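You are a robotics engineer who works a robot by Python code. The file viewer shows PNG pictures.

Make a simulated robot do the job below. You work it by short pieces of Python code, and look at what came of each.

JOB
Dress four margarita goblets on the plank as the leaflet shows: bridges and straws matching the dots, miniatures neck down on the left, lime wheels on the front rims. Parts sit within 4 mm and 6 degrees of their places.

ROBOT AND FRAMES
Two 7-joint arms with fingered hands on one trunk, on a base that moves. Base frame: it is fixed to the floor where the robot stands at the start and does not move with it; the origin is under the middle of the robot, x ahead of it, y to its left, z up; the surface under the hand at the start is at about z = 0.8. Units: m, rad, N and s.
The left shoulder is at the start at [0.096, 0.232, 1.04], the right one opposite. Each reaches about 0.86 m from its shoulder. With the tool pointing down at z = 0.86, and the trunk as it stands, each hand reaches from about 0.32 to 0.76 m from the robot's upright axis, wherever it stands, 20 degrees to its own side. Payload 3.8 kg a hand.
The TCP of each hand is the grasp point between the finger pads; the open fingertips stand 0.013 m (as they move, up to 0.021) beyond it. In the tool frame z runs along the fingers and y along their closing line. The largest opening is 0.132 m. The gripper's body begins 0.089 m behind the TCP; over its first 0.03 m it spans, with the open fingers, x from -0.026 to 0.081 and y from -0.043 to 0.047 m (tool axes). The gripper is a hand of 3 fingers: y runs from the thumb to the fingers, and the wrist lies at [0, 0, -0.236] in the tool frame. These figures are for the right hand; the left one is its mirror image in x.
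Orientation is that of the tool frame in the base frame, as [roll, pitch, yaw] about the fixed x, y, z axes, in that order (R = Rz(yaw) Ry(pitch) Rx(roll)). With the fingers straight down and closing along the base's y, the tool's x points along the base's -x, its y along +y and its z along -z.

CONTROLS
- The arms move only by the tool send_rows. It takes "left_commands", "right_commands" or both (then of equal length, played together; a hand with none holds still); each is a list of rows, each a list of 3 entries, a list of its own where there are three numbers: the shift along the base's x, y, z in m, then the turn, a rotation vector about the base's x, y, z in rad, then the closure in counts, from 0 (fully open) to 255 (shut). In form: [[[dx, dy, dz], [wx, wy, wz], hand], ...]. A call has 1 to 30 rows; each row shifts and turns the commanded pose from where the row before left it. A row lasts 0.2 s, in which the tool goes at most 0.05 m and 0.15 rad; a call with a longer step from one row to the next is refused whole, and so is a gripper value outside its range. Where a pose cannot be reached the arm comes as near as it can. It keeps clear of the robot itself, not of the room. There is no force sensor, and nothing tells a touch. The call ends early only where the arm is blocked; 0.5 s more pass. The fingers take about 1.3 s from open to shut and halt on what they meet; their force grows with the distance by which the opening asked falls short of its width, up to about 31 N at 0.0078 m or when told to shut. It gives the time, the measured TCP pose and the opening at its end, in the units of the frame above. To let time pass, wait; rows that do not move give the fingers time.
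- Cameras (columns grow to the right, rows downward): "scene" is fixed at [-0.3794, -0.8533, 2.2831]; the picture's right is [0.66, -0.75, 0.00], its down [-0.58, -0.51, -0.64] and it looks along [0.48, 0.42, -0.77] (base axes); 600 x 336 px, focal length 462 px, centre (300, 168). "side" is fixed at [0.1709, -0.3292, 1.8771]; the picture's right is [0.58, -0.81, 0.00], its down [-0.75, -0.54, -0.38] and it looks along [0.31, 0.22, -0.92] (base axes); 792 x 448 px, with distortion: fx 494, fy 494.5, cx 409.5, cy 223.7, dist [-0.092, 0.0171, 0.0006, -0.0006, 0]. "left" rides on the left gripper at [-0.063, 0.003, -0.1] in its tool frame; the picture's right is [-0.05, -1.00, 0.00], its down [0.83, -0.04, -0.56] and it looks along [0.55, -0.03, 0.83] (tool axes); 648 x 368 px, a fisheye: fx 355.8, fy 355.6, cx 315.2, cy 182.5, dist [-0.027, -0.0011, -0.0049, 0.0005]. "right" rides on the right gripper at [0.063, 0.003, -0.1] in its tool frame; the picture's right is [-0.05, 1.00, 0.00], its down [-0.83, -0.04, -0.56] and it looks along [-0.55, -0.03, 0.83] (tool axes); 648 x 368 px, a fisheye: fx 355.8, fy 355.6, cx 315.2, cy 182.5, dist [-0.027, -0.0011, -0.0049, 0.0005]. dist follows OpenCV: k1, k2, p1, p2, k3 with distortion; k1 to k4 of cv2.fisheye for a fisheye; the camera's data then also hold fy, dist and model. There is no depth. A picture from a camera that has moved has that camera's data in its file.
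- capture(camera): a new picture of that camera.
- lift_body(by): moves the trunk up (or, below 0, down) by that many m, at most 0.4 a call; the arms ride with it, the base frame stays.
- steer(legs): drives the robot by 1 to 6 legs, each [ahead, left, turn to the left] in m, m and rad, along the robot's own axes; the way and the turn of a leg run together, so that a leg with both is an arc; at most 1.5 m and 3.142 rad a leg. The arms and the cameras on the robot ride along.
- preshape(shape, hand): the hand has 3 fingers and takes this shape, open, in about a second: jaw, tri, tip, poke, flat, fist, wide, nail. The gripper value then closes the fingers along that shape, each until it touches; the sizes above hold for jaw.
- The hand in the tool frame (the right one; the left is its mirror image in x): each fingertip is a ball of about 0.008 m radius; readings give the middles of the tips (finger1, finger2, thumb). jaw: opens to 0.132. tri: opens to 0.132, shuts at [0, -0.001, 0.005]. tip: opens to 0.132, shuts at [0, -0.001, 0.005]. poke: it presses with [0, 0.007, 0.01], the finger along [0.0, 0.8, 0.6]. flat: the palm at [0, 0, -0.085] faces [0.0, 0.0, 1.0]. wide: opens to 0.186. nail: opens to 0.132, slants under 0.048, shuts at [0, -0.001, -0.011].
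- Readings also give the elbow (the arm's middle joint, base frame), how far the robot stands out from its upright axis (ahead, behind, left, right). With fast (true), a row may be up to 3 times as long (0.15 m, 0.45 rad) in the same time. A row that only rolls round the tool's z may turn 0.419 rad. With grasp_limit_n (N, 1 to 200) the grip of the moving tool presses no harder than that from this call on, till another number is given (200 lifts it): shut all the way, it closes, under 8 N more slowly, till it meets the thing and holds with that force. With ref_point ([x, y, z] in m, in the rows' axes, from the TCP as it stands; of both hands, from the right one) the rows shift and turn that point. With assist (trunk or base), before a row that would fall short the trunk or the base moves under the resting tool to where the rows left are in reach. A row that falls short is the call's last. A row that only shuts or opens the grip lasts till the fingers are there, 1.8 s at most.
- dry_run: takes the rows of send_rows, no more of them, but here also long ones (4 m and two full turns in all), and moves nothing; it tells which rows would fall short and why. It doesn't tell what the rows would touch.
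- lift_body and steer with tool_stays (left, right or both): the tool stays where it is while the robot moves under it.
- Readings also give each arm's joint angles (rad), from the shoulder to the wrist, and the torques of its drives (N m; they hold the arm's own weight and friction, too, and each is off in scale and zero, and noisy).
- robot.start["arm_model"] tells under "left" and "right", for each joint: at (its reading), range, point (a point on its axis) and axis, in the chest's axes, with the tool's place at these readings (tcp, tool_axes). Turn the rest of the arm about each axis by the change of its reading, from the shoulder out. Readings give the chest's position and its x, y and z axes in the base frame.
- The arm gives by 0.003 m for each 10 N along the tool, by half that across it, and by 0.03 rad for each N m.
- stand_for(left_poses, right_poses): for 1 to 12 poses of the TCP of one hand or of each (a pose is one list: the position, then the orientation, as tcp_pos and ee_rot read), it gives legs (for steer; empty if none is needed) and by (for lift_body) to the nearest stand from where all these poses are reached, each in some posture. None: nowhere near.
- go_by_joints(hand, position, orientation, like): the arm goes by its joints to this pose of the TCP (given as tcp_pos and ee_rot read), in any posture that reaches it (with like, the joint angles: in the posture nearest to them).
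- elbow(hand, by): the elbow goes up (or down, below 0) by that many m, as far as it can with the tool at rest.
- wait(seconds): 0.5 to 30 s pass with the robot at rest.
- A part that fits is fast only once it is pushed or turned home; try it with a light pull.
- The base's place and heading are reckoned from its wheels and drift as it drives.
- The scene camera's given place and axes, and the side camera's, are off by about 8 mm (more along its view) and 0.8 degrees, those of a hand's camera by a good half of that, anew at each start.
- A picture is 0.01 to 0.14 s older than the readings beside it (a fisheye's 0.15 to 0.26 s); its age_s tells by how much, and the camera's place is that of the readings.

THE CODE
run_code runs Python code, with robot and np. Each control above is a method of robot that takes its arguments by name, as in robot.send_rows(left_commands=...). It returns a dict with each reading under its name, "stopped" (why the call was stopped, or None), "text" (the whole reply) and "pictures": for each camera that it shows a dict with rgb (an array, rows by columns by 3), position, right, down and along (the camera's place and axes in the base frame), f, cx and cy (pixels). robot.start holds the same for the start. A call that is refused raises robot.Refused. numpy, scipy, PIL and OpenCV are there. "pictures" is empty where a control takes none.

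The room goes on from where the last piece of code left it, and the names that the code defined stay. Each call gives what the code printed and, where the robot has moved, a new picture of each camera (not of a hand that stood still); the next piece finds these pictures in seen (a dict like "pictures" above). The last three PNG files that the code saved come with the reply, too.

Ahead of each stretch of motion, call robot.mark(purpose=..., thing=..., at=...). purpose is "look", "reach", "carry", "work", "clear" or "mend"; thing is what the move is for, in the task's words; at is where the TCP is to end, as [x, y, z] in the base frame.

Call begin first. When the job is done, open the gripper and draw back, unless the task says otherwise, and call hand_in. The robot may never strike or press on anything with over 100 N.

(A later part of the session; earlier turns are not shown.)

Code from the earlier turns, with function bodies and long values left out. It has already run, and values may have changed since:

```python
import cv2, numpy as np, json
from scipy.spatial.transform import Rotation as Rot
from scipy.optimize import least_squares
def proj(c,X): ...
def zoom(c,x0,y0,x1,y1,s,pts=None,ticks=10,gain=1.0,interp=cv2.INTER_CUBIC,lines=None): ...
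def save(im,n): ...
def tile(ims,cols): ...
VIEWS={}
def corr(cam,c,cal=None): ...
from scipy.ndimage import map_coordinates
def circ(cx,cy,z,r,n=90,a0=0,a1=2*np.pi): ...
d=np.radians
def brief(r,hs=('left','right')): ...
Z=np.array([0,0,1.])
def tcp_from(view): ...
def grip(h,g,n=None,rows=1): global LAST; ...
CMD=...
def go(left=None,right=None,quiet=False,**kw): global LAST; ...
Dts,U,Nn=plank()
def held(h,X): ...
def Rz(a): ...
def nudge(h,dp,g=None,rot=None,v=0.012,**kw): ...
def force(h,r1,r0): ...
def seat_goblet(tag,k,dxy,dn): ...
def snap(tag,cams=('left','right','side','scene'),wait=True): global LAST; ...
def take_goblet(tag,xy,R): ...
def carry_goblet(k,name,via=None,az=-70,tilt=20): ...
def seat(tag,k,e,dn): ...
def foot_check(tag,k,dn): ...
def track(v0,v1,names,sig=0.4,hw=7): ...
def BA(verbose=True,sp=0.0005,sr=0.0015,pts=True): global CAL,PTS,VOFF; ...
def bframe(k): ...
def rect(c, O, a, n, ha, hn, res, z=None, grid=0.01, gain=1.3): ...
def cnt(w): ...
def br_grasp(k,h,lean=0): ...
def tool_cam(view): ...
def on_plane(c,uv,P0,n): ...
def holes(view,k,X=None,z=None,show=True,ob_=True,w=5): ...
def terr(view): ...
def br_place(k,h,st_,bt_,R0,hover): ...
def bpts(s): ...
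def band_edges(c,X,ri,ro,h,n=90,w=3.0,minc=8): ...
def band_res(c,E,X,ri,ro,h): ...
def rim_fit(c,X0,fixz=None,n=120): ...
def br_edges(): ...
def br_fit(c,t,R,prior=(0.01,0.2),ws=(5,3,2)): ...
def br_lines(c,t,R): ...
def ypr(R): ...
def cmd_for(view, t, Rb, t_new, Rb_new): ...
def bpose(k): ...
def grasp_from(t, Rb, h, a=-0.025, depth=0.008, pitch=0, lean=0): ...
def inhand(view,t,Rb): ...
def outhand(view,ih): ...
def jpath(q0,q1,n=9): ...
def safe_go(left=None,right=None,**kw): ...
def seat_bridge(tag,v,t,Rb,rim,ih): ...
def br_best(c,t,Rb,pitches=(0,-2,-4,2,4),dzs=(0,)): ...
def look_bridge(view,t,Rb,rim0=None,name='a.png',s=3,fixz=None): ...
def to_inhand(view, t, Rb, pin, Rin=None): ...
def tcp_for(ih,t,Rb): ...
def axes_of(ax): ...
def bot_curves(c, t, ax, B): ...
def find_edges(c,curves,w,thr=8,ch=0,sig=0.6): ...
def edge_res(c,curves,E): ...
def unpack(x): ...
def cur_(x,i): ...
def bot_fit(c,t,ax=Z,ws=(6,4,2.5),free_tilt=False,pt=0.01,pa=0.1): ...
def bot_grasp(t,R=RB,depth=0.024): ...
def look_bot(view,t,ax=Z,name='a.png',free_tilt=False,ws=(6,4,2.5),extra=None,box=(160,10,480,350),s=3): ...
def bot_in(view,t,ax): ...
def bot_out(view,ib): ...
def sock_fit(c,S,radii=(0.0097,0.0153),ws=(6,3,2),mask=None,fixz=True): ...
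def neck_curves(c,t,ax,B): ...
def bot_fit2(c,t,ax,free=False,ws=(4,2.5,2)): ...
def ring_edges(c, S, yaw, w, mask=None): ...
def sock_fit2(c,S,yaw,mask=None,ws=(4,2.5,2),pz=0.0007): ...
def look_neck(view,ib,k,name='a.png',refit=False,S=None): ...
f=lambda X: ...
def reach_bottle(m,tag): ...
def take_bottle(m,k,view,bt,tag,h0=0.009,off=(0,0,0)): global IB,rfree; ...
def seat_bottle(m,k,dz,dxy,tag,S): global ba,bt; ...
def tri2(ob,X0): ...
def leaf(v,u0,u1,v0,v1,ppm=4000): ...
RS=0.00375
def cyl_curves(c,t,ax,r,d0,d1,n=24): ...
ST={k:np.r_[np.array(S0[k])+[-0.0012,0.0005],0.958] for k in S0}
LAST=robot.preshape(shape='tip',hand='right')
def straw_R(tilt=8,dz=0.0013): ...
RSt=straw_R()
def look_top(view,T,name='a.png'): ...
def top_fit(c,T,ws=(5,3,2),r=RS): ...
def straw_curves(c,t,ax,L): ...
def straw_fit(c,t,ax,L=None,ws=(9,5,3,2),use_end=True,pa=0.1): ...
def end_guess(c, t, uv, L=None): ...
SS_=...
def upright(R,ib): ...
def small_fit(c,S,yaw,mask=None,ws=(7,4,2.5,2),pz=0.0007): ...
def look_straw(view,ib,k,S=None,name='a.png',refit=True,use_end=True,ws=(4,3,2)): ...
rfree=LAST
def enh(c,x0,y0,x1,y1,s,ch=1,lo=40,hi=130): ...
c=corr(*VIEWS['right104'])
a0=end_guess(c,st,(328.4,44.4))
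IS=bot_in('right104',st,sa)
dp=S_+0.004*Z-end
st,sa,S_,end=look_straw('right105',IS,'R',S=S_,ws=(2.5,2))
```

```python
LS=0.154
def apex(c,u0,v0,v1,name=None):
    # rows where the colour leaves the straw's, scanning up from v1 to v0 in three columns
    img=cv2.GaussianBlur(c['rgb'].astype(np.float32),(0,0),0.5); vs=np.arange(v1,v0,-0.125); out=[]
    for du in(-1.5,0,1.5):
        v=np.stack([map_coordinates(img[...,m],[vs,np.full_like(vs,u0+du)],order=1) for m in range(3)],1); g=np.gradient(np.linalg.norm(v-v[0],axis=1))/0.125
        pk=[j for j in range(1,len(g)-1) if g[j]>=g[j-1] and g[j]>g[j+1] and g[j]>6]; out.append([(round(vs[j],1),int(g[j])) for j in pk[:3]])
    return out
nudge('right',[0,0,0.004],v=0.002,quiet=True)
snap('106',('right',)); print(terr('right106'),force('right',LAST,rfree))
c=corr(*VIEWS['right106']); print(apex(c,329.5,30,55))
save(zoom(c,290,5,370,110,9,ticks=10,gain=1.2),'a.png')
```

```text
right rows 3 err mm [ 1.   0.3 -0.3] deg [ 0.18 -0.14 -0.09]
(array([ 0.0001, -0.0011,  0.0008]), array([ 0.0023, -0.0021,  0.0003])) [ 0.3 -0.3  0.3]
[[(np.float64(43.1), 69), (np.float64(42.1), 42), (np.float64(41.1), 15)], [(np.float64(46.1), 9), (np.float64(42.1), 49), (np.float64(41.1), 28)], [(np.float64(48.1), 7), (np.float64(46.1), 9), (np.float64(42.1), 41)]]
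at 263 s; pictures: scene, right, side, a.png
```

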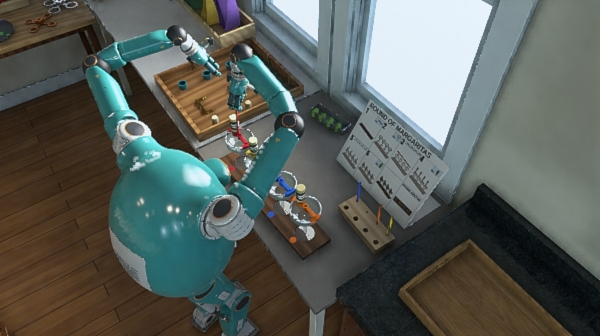

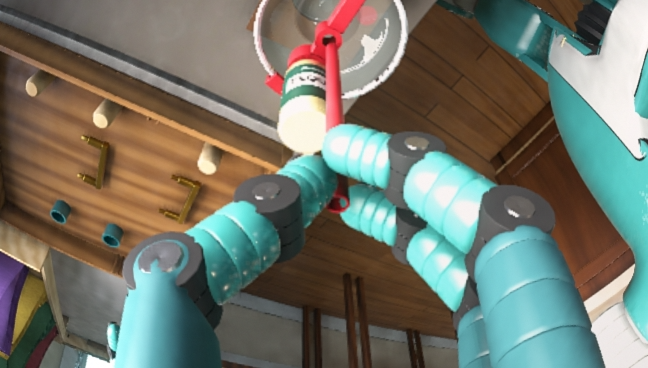

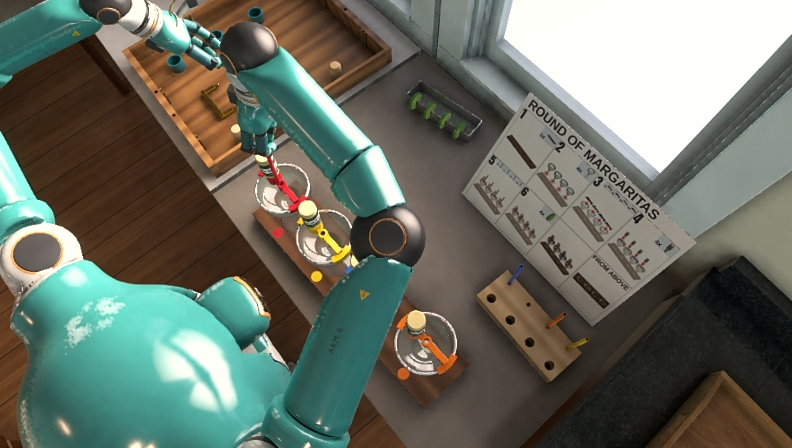

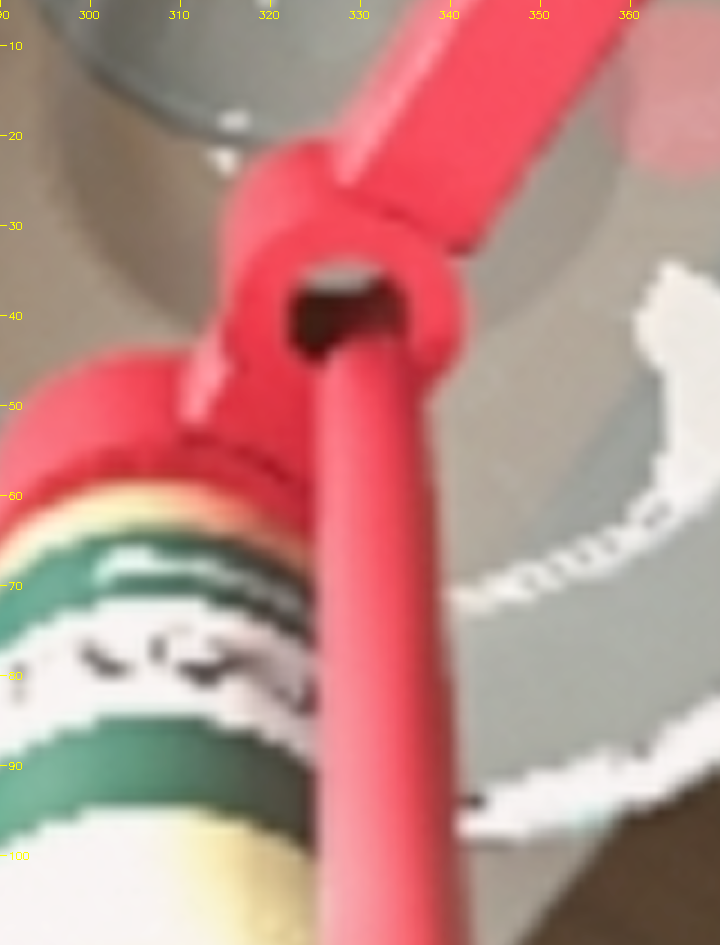

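```python
def straw_fit2(c,t,ax,av,ws=(4,3,2)):
    t0=np.array(t,float); ax0=np.array(ax,float); e1,e2,_=axes_of(ax0); x=np.zeros(3); lat=c['right']-ax0*(c['right']@ax0); lat/=np.linalg.norm(lat)
    def P(y):
        a=ax0+y[0]*e1+y[1]*e2; a/=np.linalg.norm(a); return t0-0.009*ax0+y[2]*lat+0.009*a,a,LS
    ap=lambda y:proj(c,straw_curves(c,*P(y))[2][0])[:,1].min()-av
    x=least_squares(lambda y:np.r_[ap(y),y[:2]/0.1,y[2]/1e-4],x,x_scale=0.001).x
    for w in ws:
        cv_=straw_curves(c,*P(x))[:2]; E=find_edges(c,cv_,w,thr=10)
        s=least_squares(lambda y:np.r_[edge_res(c,straw_curves(c,*P(y))[:2],E),3*ap(y),y[2]/0.0005],x,loss='soft_l1',f_scale=0.4,x_scale=0.001); x=s.x
    return (*P(x)[:2],E,np.median(np.abs(s.fun[:-2])))
def find_end(c,t,a,span=9):
    uv=proj(c,straw_curves(c,t,a,LS)[2][0]); j=np.argmin(uv[:,1]); pk=apex(c,uv[j,0],max(1,uv[j,1]-span),uv[j,1]+span); print('  end candidates',[[(float(v),g) for v,g in q] for q in pk],'expected %.1f'%uv[j,1])
    g=[v for v,s in pk[1] if s>=14]; return g[0] if g else uv[j,1]
def look_straw(view,ib,k,S=None,name='a.png',av=None,ws=(4,3,2),inside=False):
    c=corr(*VIEWS[view]); t0,a0=bot_out(view,ib); S=SS_[k] if S is None else S
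    if inside: av=proj(c,straw_curves(c,t0,a0,LS)[2][0])[:,1].min()
    t,a,E,md=straw_fit2(c,t0,a0,av or proj(c,straw_curves(c,t0,a0,LS)[2][0])[:,1].min(),ws=ws)
    if av is None: av=find_end(c,t,a); t,a,E,md=straw_fit2(c,t,a,av,ws=(2.5,2))
    mv=1000*((t-LS*a)-(t0-LS*a0))
    e1,e2,_=axes_of(a); th=np.linspace(0,2*np.pi,30); ring=np.outer(np.cos(th),e1)+np.outer(np.sin(th),e2)
    hull=cv2.convexHull(np.vstack([proj(c,t-0.02*a+RS*ring),proj(c,t-min(LS,t[2]-S[2])*a+RS*ring)]).astype(np.float32))
    mask=lambda u,v:np.array([cv2.pointPolygonTest(hull,(float(x),float(y)),True)<-1.0 for x,y in zip(u,v)])
    S2,E2,md2=small_fit(c,S,d(78.4),mask); end=t-LS*a
    print(view,'straw top',t,'tilt',np.round(np.degrees(a[:2]),2),len(E),'%.2f'%md,'end moved',np.round(mv,1),'| sock',S2,len(E2),'%.2f'%md2,'| end-sock mm',np.round(1000*(end-S2),2))
    L=[proj(c,q[0]) for q in straw_curves(c,t,a,LS)]+[proj(c,circ(*S2,r)) for r in(0.00467,0.0093)]; u=int(proj(c,S2[None])[0,0])
    save(tile([zoom(c,u-35,5,u+35,90,10,ticks=10,gain=1.2),zoom(c,u-35,5,u+35,90,10,ticks=10,gain=1.2,lines=L,pts=np.vstack([E[:,2:4],E2[:,3:5]]))],2),name)
    return t,a,S2,end
st,sa,S_,end=look_straw('right106',IS,'R',S=S_)
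IS=bot_in('right106',st,sa)
```

```text
end candidates [[(42.2, 50), (41.2, 28), (40.2, 11)], [(42.2, 43), (41.2, 29), (40.2, 17)], [(42.2, 37), (41.2, 30), (40.2, 16)]] expected 37.2
right106 straw top [0.3959 0.1372 1.1481] tilt [ 3.09 -1.97] 52 0.49 end moved [-2.8  2.9  0.2] | sock [0.3906 0.1389 0.9928] 28 0.22 | end-sock mm [-2.92  3.52  1.63]
at 263 s; pictures: a.png
```

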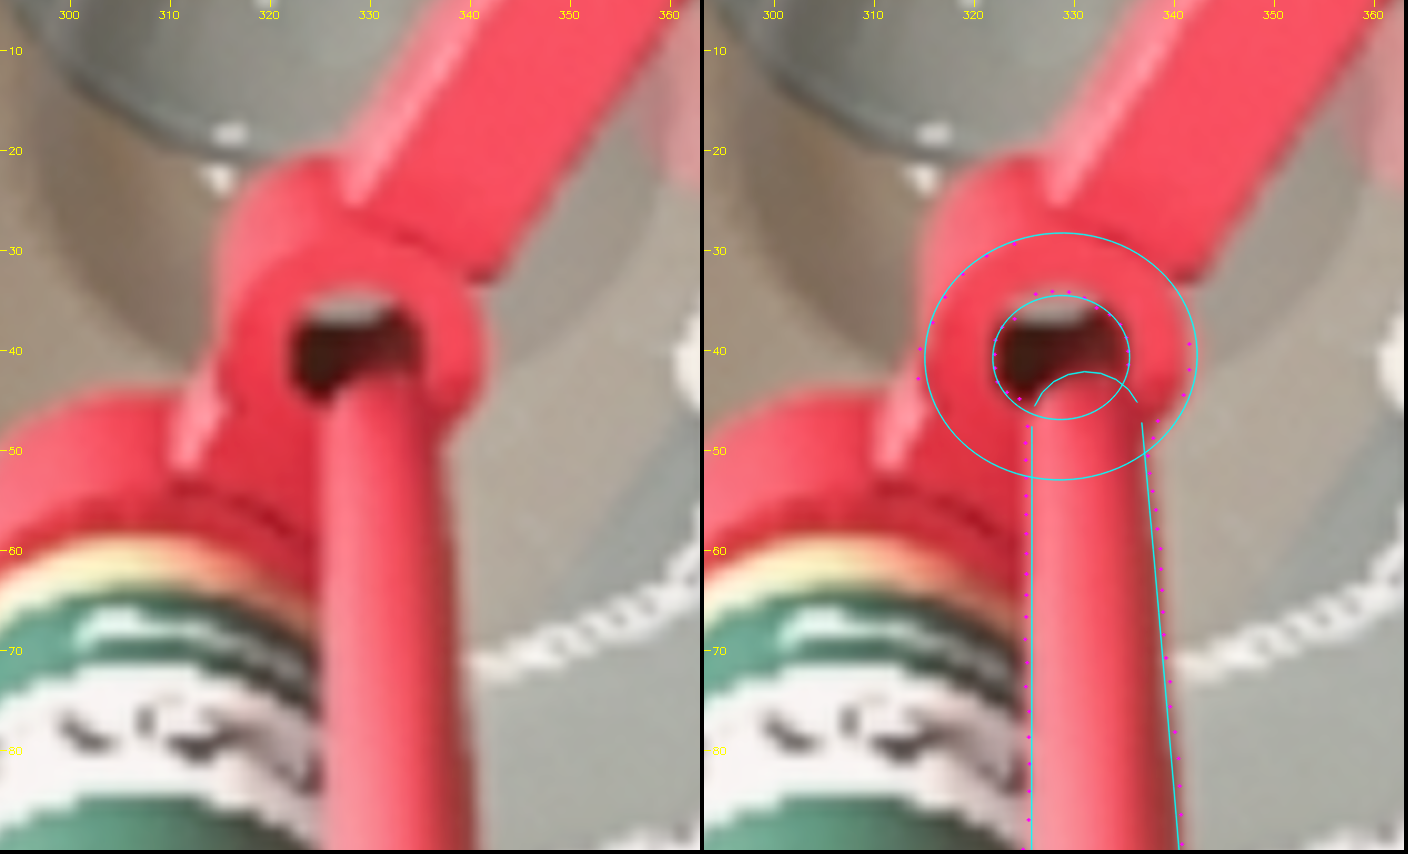

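```python
RS=0.0039
p=CMD['right'][0]
go(right=[dict(p=p+[0.0008,-0.0009,0.0008],v=0.0015,b=0.0002),dict(p=p+[0.0026,-0.003,0.0008],v=0.0015)],quiet=True)
snap('107',('right',)); print(terr('right107'),force('right',LAST,rfree))
st,sa,S_,end=look_straw('right107',IS,'R',S=S_)
```

```text
right rows 4 err mm [-0.6  0.8  0.7] deg [ 0.18 -0.14 -0.09]
(array([0.0004, 0.0001, 0.0021]), array([ 0.004 , -0.0025,  0.0004])) [ 0.2 -0.1  0.3]
  end candidates [[(46.1, 9), (42.1, 59), (41.1, 32)], [(46.1, 8), (42.1, 48), (41.1, 36)], [(42.1, 42), (41.1, 34), (40.1, 7)]] expected 41.9
right107 straw top [0.3988 0.1353 1.1503] tilt [ 3.03 -2.12] 49 0.27 end moved [0.  0.1 0. ] | sock [0.3918 0.1396 0.9928] 27 0.33 | end-sock mm [-1.14  1.33  3.81]
at 264 s; pictures: scene, side, a.png
```

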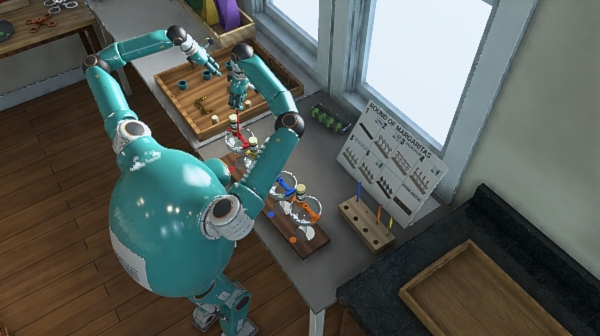

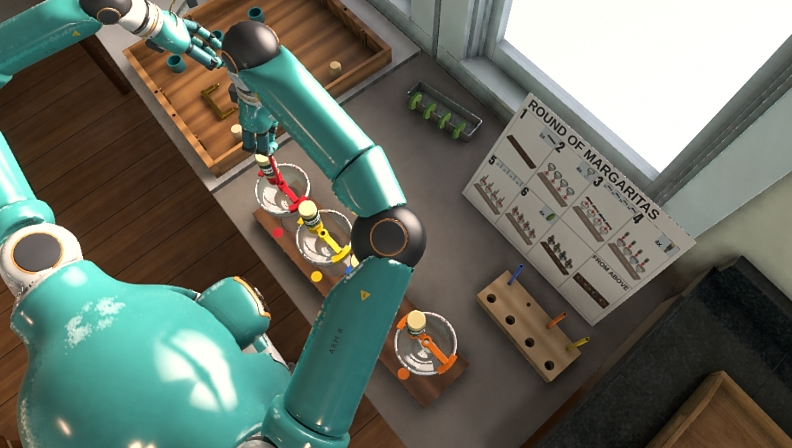

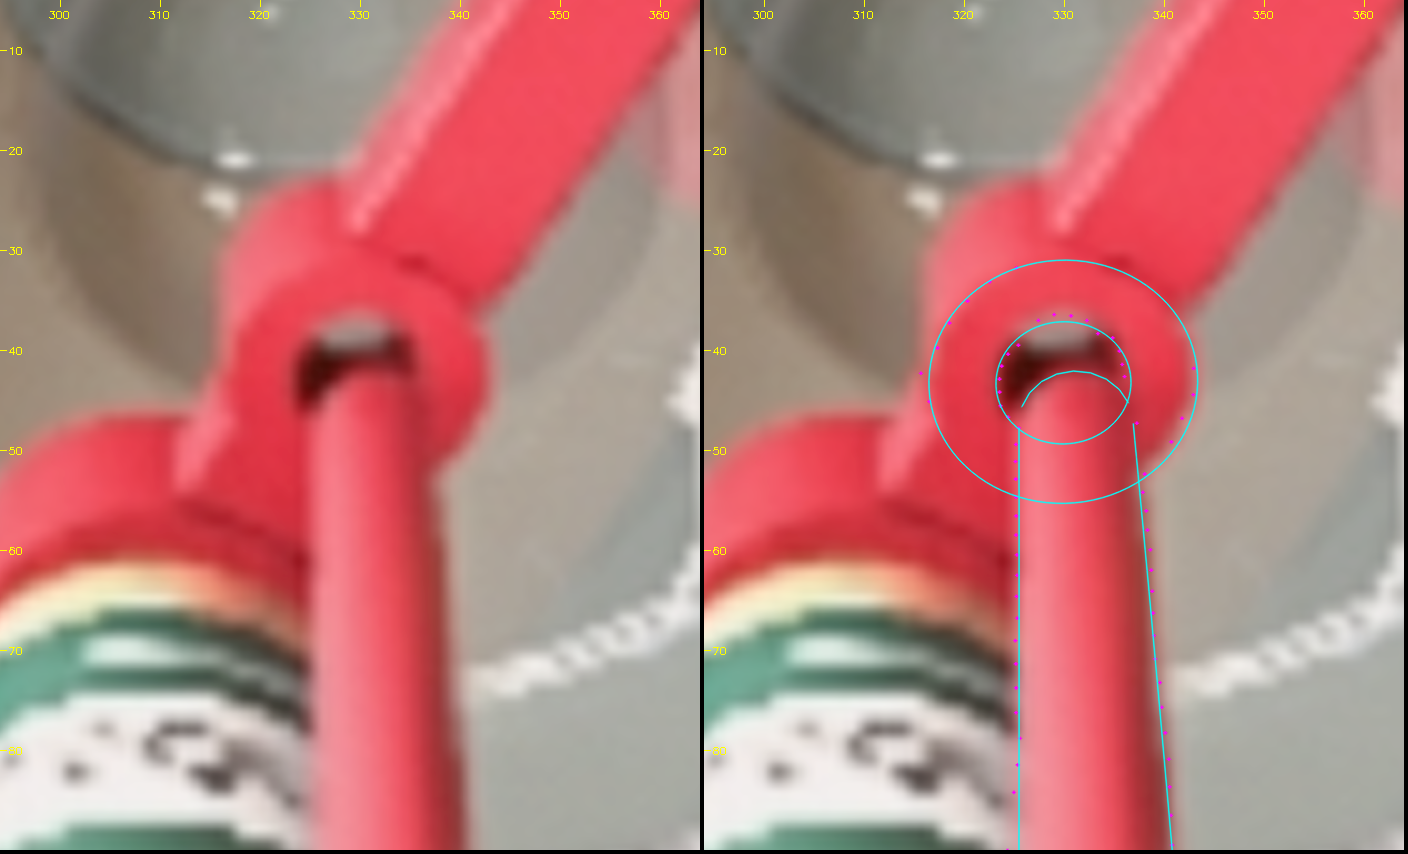

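```python
IS=bot_in('right107',st,sa)
nudge('right',[0.0010,-0.0014,-0.0015],v=0.001,quiet=True)
snap('108',('right',)); print(terr('right108'),force('right',LAST,rfree))
st,sa,S_,end=look_straw('right108',IS,'R',S=S_)
```

```text
right rows 4 err mm [0.7 2.2 1.3] deg [ 0.18 -0.14 -0.09]
(array([0.0019, 0.0016, 0.0014]), array([ 0.0022, -0.0023,  0.0001])) [ 0.3 -0.1 -0.1]
  end candidates [[(44.1, 15), (43.1, 18), (39.1, 25)], [(42.1, 22), (39.1, 19), (38.1, 9)], [(42.1, 30), (41.1, 11), (38.1, 8)]] expected 42.0
right108 straw top [0.4012 0.1354 1.148 ] tilt [ 2.98 -2.04] 47 0.27 end moved [ 0.1  0.  -0. ] | sock [0.3927 0.1402 0.9927] 26 0.23 | end-sock mm [0.54 0.7  1.59]
at 266 s; pictures: scene, side, a.png
```

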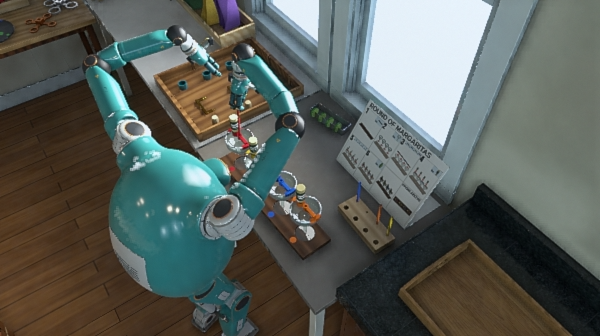

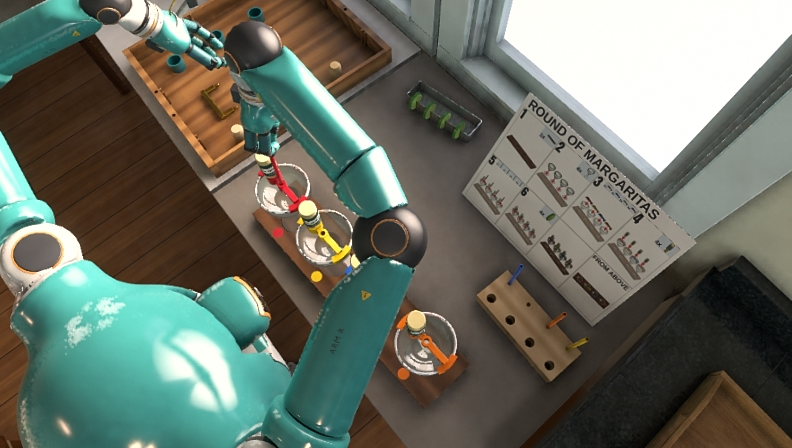

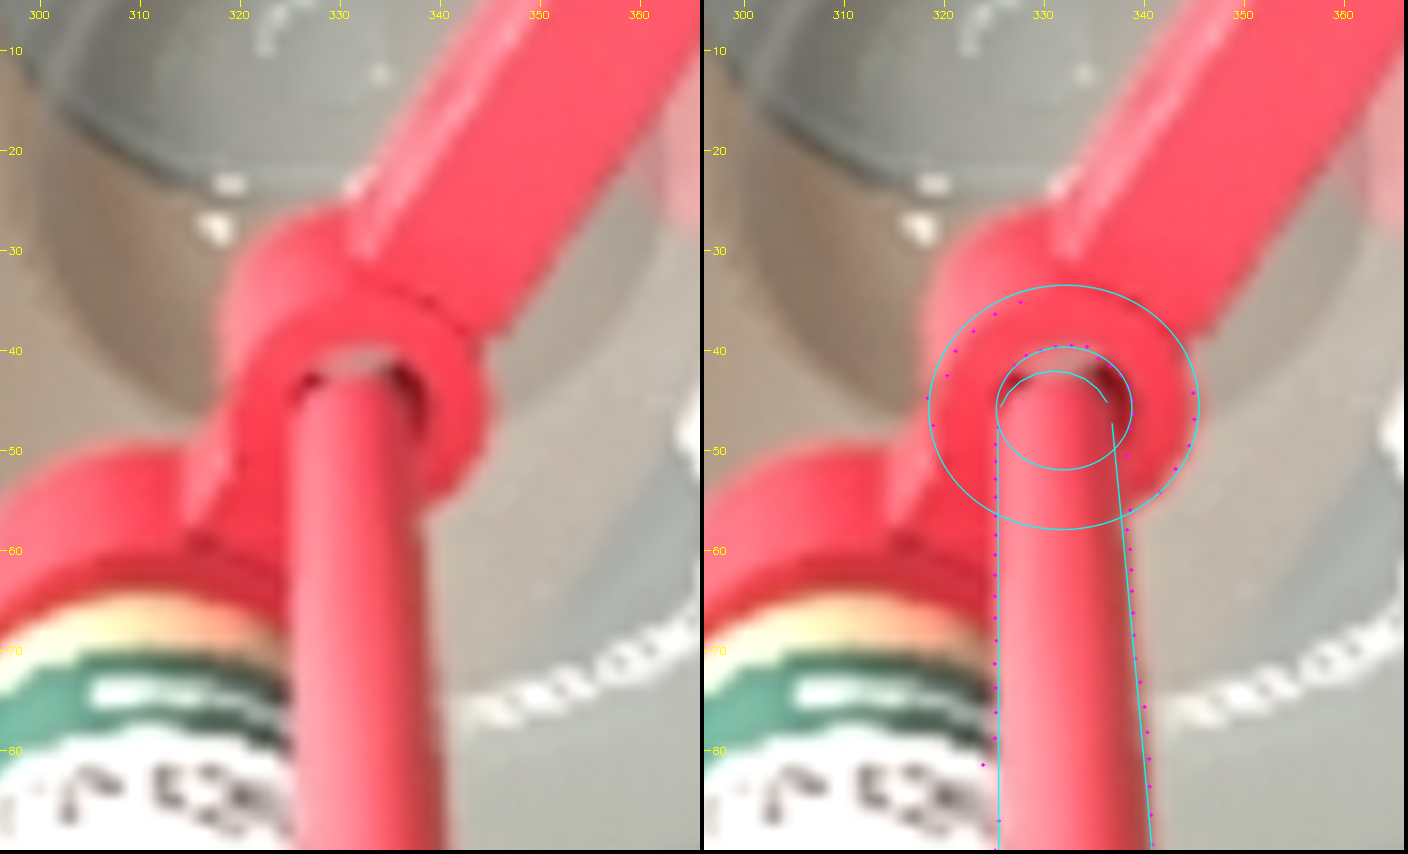

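```python
p=CMD['right'][0]
go(right=[dict(p=p+[-0.0005,-0.0006,-0.0005],v=0.001,b=0.0001),dict(p=p+[-0.0006,-0.0005,-0.0055],v=0.002)],quiet=True)
snap('109',('right',)); print(terr('right109'),force('right',LAST,rfree))
st,sa,S_,end=look_straw('right109',IS,'R',S=S_,inside=True)
```

```text
right rows 5 err mm [0.7 1.6 1.1] deg [ 0.18 -0.14 -0.09]
(array([0.0001, 0.0011, 0.0021]), array([ 0.003 , -0.0024, -0.0003])) [ 0.3 -0.2 -0. ]
right109 straw top [0.3988 0.1344 1.1432] tilt [ 3.02 -2.06] 49 0.32 end moved [ 0. -0. -0.] | sock [0.3903 0.14   0.9927] 19 0.23 | end-sock mm [ 0.39 -0.09 -3.21]
at 268 s; pictures: scene, right, side, a.png
```

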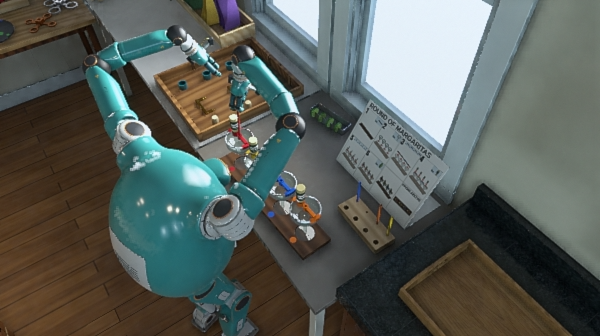

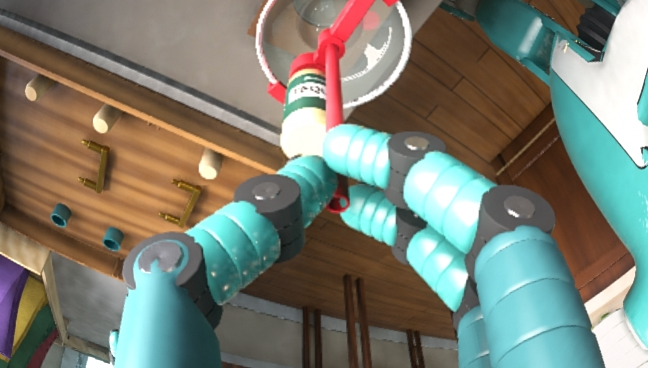

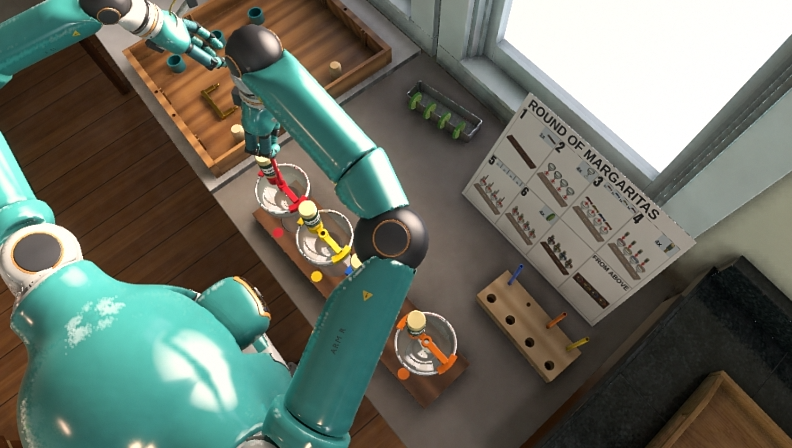

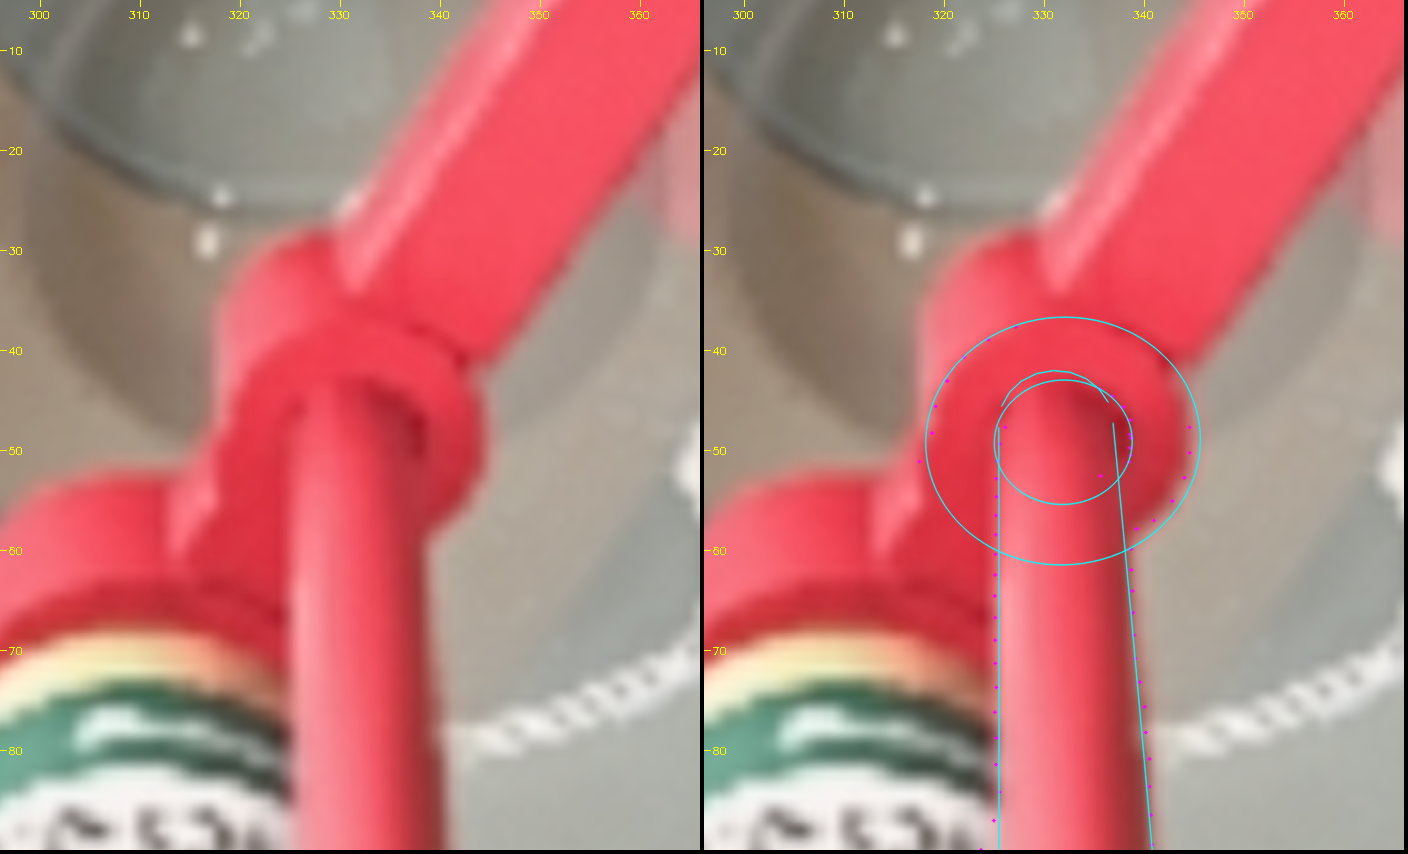

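```python
def finger_pts(tips):
    # rough sphere model of the three fingers (tool frame): centres and radii
    out=[]
    for (x,y,z) in tips:
        s=1 if y>0 else -1
        if abs(x)<0.005: s=-1
        elif y<0.003: s=1
        A=np.array([x,y,z]); B=np.array([x,y+s*0.0195,z-0.0165]); C=np.array([x,s*(0.046 if s>0 else 0.050)+0.25*(y-s*0.01),-0.046]); D=np.array([x,s*0.03,-0.095])
        for P,Q,r0,r1 in((A,B,0.008,0.011),(B,C,0.011,0.0125),(C,D,0.0125,0.013)):
            for u in np.linspace(0,1,6): out.append(np.r_[P+(Q-P)*u,r0+(r1-r0)*u])
    return np.array(out)
def cyl_dist(P,c,r,z0,z1):
    dr=np.hypot(P[:,0]-c[0],P[:,1]-c[1])-r; dz=np.maximum(P[:,2]-z1,z0-P[:,2]); return np.where((dr<0)&(dz<0),np.maximum(dr,dz),np.hypot(np.maximum(dr,0),np.maximum(dz,0)))
c=corr(*VIEWS['right109']); Fp=finger_pts(LAST['right_fingertips']); p,R=tcp_from('right109')
im=zoom(c,100,60,620,368,2,ticks=0)
for f in Fp:
    X=p+R@f[:3]; uv=proj(c,X[None])[0]; cv2.circle(im,(int((uv[0]-100)*2),int((uv[1]-60)*2)),int(2*355*f[3]/np.linalg.norm(X-c['position'])),(255,0,255),1)
save(im,'a.png')
def straw_down(view,t,a,S,ztop):
    p,R=tcp_from(view); v=np.cross(a,Z); dR=Rot.from_rotvec(v).as_matrix(); out=[]
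    for zt in(t[2]-0.016,ztop+0.012,ztop):
        tn=np.r_[S[:2],zt]; pn=tn+dR@(p-t); out.append((CMD['right'][0]+pn-p,dR@CMD['right'][1],pn,dR@R))
    return out
D_=straw_down('right109',st,sa,S_,1.060)
for tips in(LAST['right_fingertips'],[[0.012,0.017,0.005],[-0.012,0.017,0.005],[0,-0.018,0.004]]):
    Fp=finger_pts(tips); P=D_[-1][2]+Fp[:,:3]@D_[-1][3].T; print(np.round(1000*(cyl_dist(P,S_+0.0289*U,0.0163,1.0,1.069)-Fp[:,3]).reshape(3,-1).min(1),1))
```

```text
[22.2  5.3  7.1]
[28.1 11.6  6.8]
at 268 s; pictures: a.png
```

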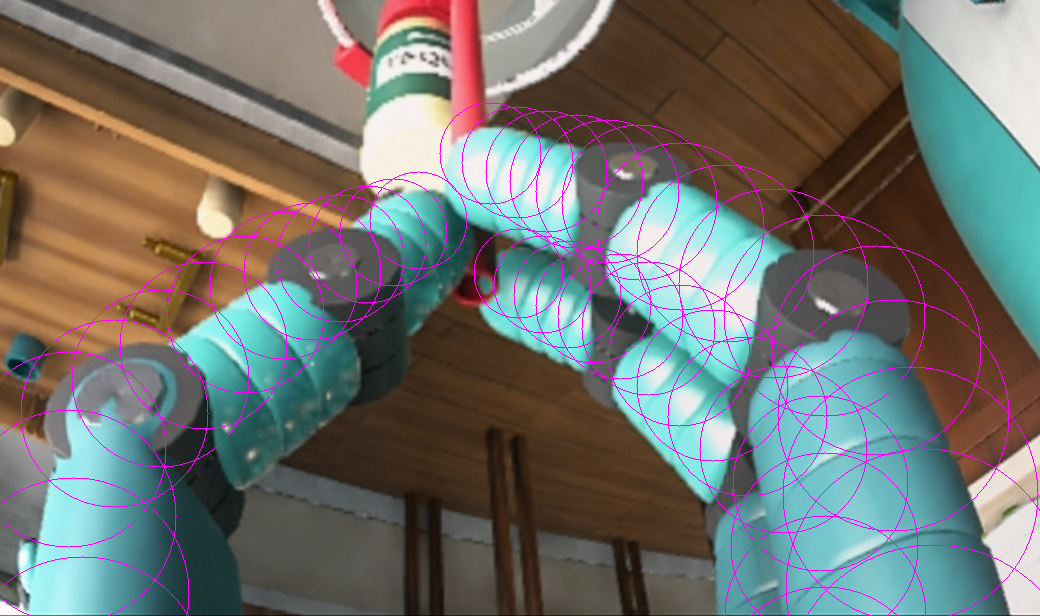

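```python
go(right=[dict(p=D_[0][0],R=D_[0][1],v=0.005,w=0.02,b=0.003),dict(p=D_[1][0],v=0.014,b=0.003),dict(p=D_[2][0],v=0.005)],quiet=True)
snap('110',('right','left')); print(terr('right110'),force('right',LAST,rfree)); brief(LAST,['right'])
c=corr(*VIEWS['right110']); t,a=bot_out('right110',IS); print(t,np.degrees(a[:2]))
save(zoom(c,230,0,430,270,4,ticks=20,gain=1.2,lines=[proj(c,q[0]) for q in straw_curves(c,t,a,LS)]+[proj(c,circ(*t,RS))]),'a.png')
c=corr(*VIEWS['left110']); save(zoom(c,480,140,648,290,6,gain=1.2,lines=[proj(c,np.array([t,t-LS*a]))]),'b.png')
```

```text
right rows 11 err mm [1.4 1.1 1.8] deg [ 0.11  0.03 -0.07]
(array([ 0.0018, -0.0013,  0.0027]), array([ 0.0001, -0.0005, -0.0006])) [ 0.4 -0.2 -0.6]
t 270.6 stopped None chest [-0.0124, -0.0004, 1.1789] base [-0.0019, 0.0017, -0.0]
right [0.3953, 0.1342, 1.0538] [-3.115, 0.119, -1.218] open 0.0 tips [[0.0121, 0.0045, 0.004], [-0.012, 0.0093, 0.0052], [0.0009, -0.0073, 0.0032]] 
   q [1.883, 0.335, -1.187, 1.421, -1.405, 1.562, 1.143] tq [16.09, 5.53, 6.28, -0.57, 0.0, -0.07, 0.01] elb [0.3473, -0.1897, 1.2527]
[0.392  0.1377 1.0606] [0.1297 0.1524]
at 271 s; pictures: scene, right, side, a.png, b.png
```

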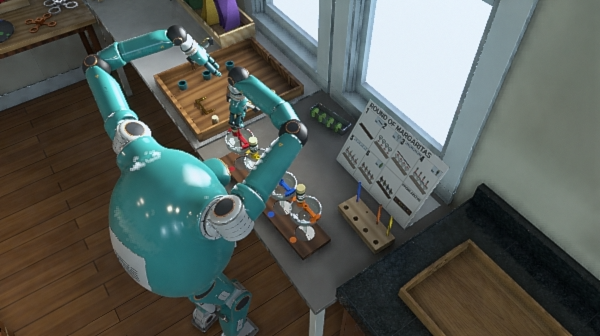

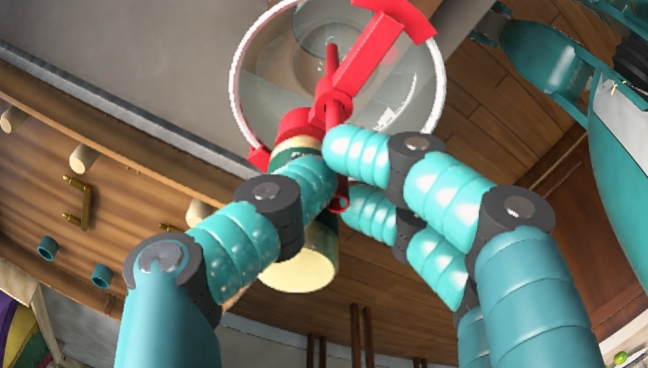

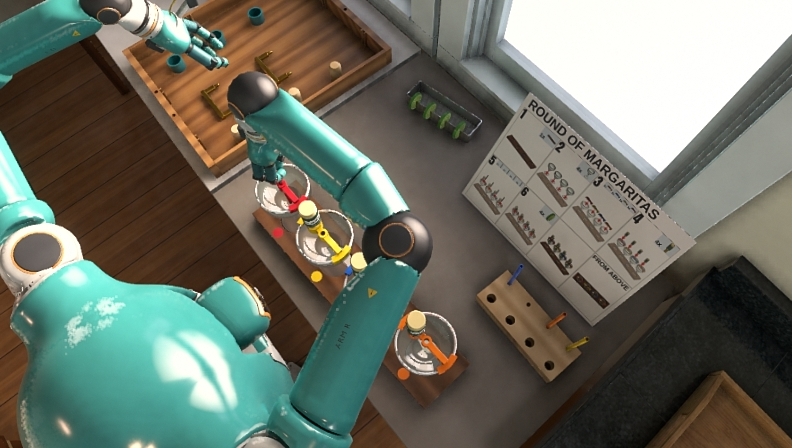

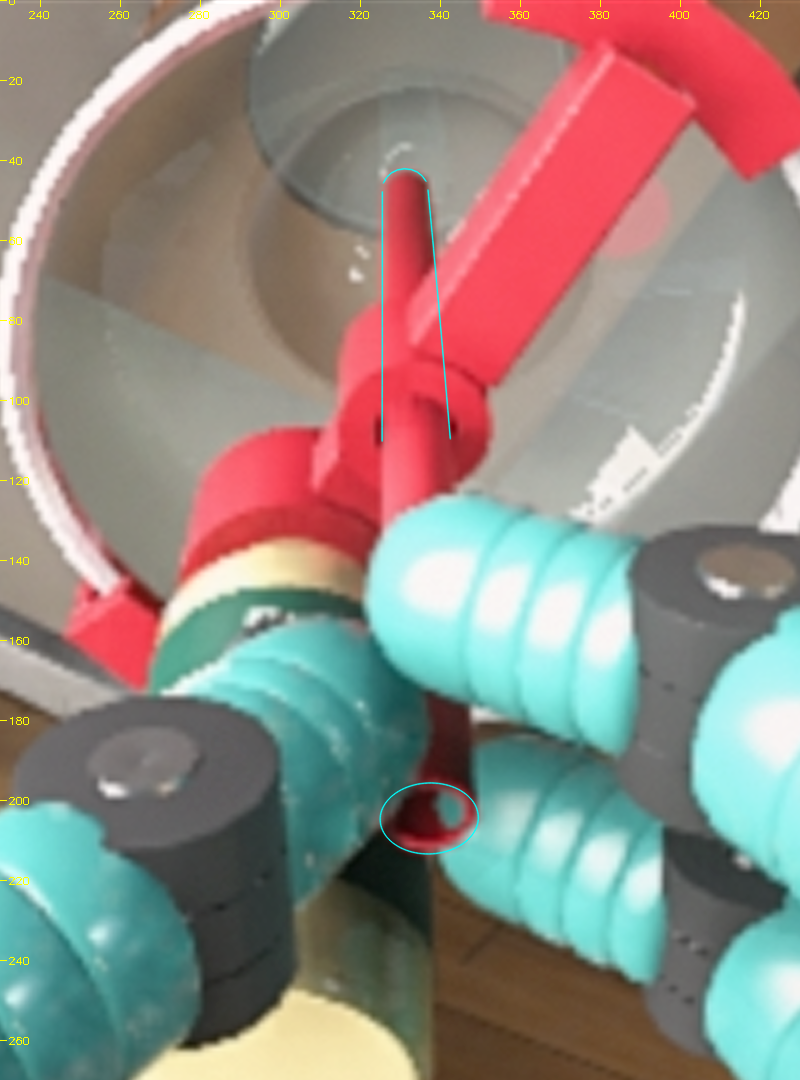

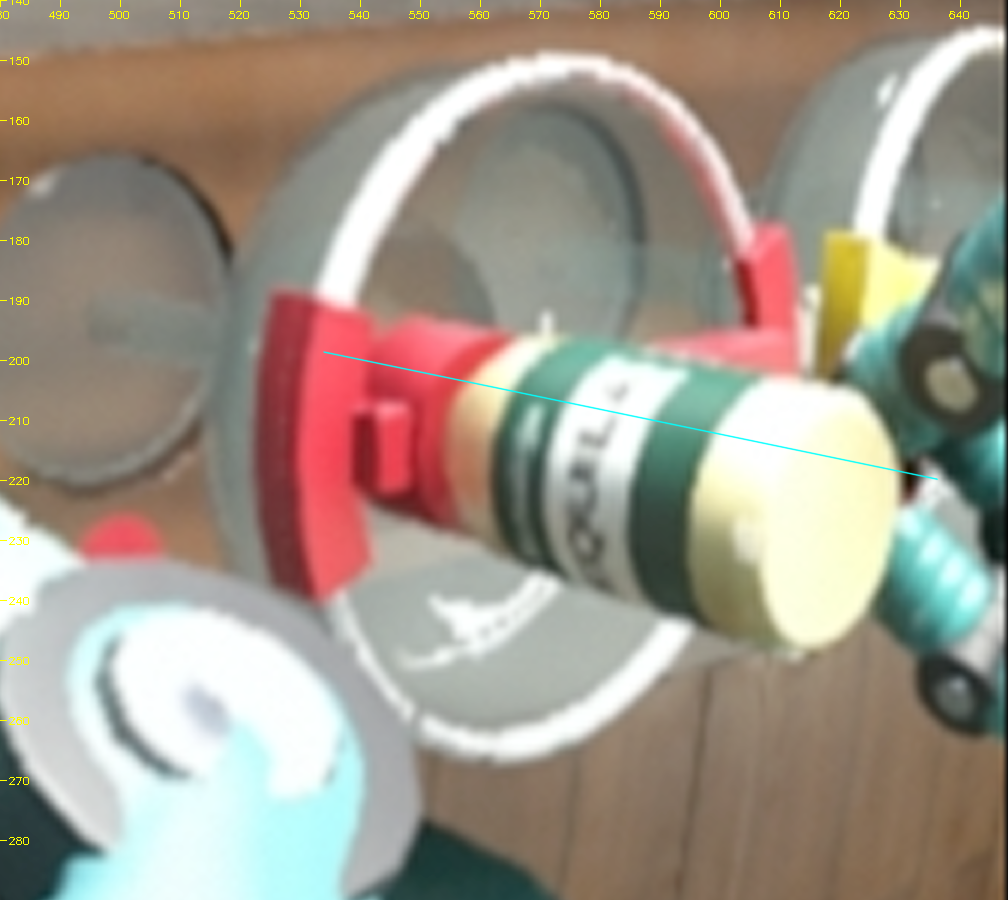

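```python
robot.mark(purpose='clear',thing='red straw',at=list(CMD['right'][0]+0.05*Z))
grip('right',cnt(0.02))
snap('111',('right','left'))
c=corr(*VIEWS['right111']); t,a=bot_out('right111',IS)
save(zoom(c,230,0,430,270,4,ticks=20,gain=1.2,lines=[proj(c,circ(*(t-dz*Z),RS)) for dz in(0,0.005,0.01,0.015)]),'a.png')
```

```text
t 271.9 stopped None chest [-0.0124, -0.0004, 1.1789] base [-0.0019, 0.0017, -0.0]
right [0.3952, 0.1342, 1.054] [-3.115, 0.119, -1.218] open 0.0195 tips [[0.0124, 0.0174, 0.0053], [-0.0119, 0.0181, 0.0051], [0.0007, -0.0192, 0.0036]] 
   q [1.883, 0.335, -1.187, 1.421, -1.405, 1.562, 1.143] tq [15.95, 5.43, 6.12, -0.36, -0.01, -0.08, 0.0] elb [0.3473, -0.1897, 1.2527]
at 272 s; pictures: scene, right, side, a.png
```

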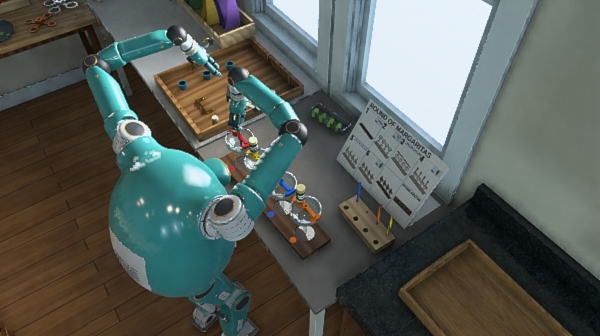

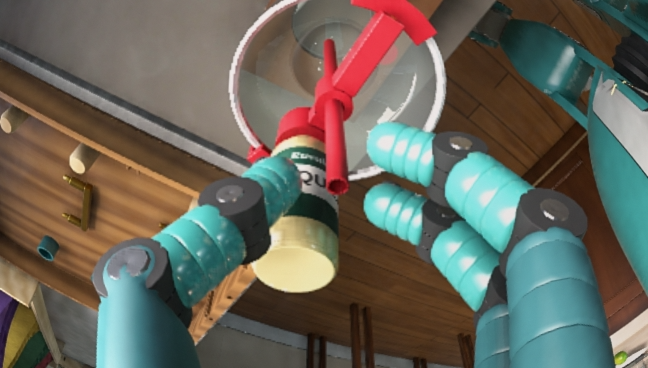

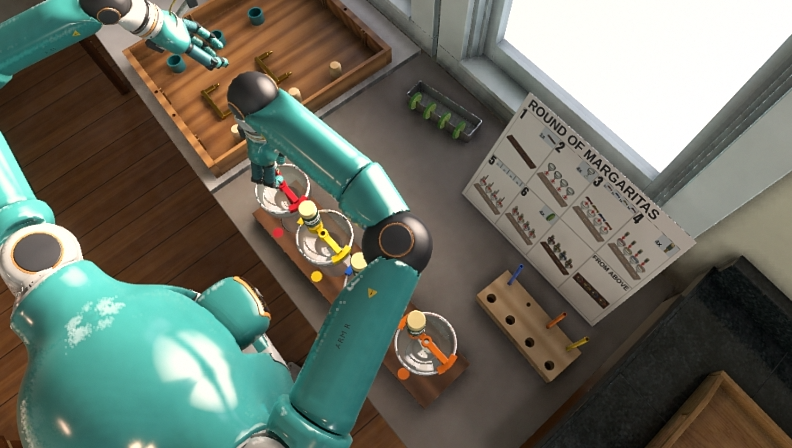

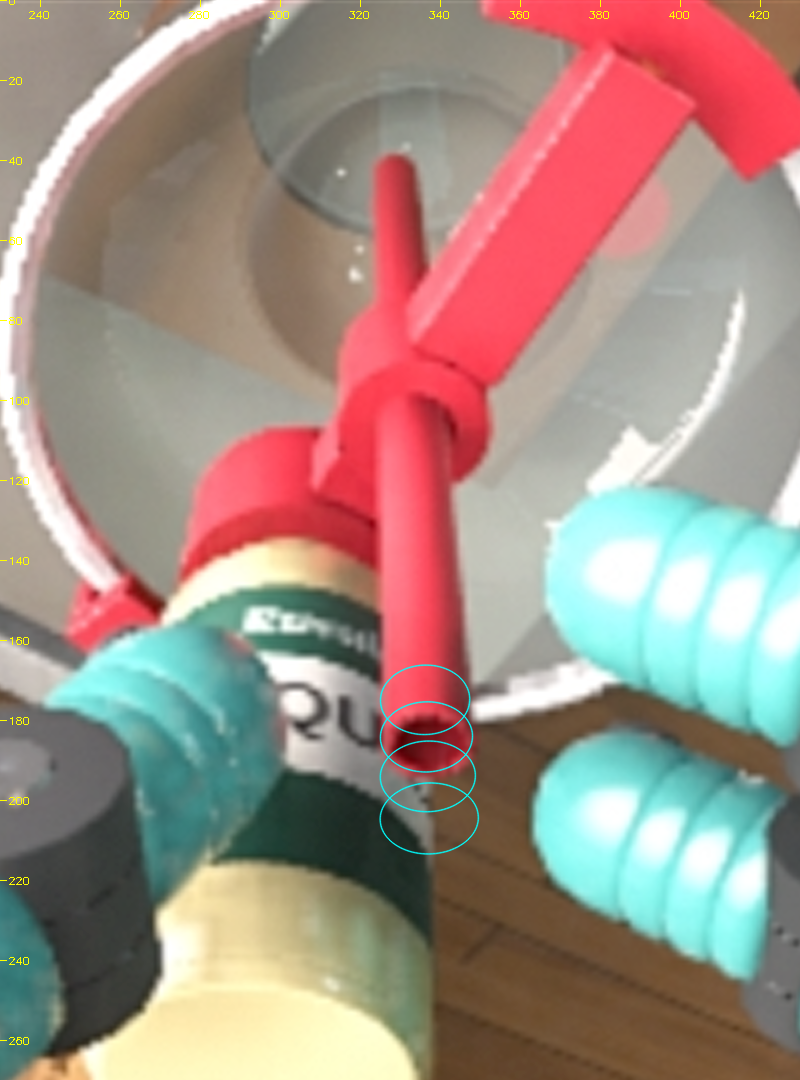

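```python
def reach_straw(k,name,tag):
    GPm=np.array([-0.0062,0.0002,0.0052]); pg=ST[k]-0.009*Z-RSt@GPm; p=CMD['right'][0]
    robot.mark(purpose='reach',thing=name+' straw',at=list(pg))
    up=p+0.055*Z-0.003*U
    W=[dict(p=up,v=0.02,b=0.012),dict(p=up+0.09*Nn-0.03*U+0.004*Z,v=0.047,b=0.05),dict(p=pg+[0,0.005,0.09],R=RSt,g=cnt(0.022),v=0.047,b=0.045),dict(p=pg+0.025*Z,v=0.035,b=0.005),dict(p=pg,v=0.012)]
    safe_go(right=W); snap(tag,('right',)); print(terr('right'+tag))
    return look_top('right'+tag,ST[k])
ST['Y'][:2]+=[-0.0005,-0.0007]; ST['O'][:2]+=[-0.0005,-0.0007]; ST['B'][:2]+=[-0.0005,-0.0007]
RS=0.00385
T=reach_straw('Y','yellow','112')
```

```text
right rows 22 err mm [ 1.8 -1.1  2.9] deg [ 0.09  0.01 -0.08]
t 277.2 stopped None chest [-0.0124, -0.0004, 1.1789] base [-0.0019, 0.0017, -0.0]
right [0.4902, -0.5186, 0.9571] [-3.116, 0.15, -1.218] open 0.022 tips [[0.0124, 0.0191, 0.0051], [-0.0123, 0.0194, 0.0059], [-0.0004, -0.0196, 0.004]] 
   q [1.22, 1.382, -1.044, 1.065, -1.363, 1.574, -0.391] tq [12.45, 10.01, 5.56, 0.29, 0.15, -0.04, 0.04] elb [0.2002, -0.5144, 1.1976]
(array([0.0016, 0.0001, 0.0033]), array([ 0.0005, -0.0019, -0.0016]))
right112 top [ 0.4853 -0.5126  0.9616] tilt [-0.06 -0.19  2.92] 95 0.22 grip pt in tool [-5.3  2.9  5.7] tips [[0.0124, 0.0191, 0.0051], [-0.0123, 0.0194, 0.0059], [-0.0004, -0.0196, 0.004]]
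at 278 s; pictures: scene, right, side, a.png
```

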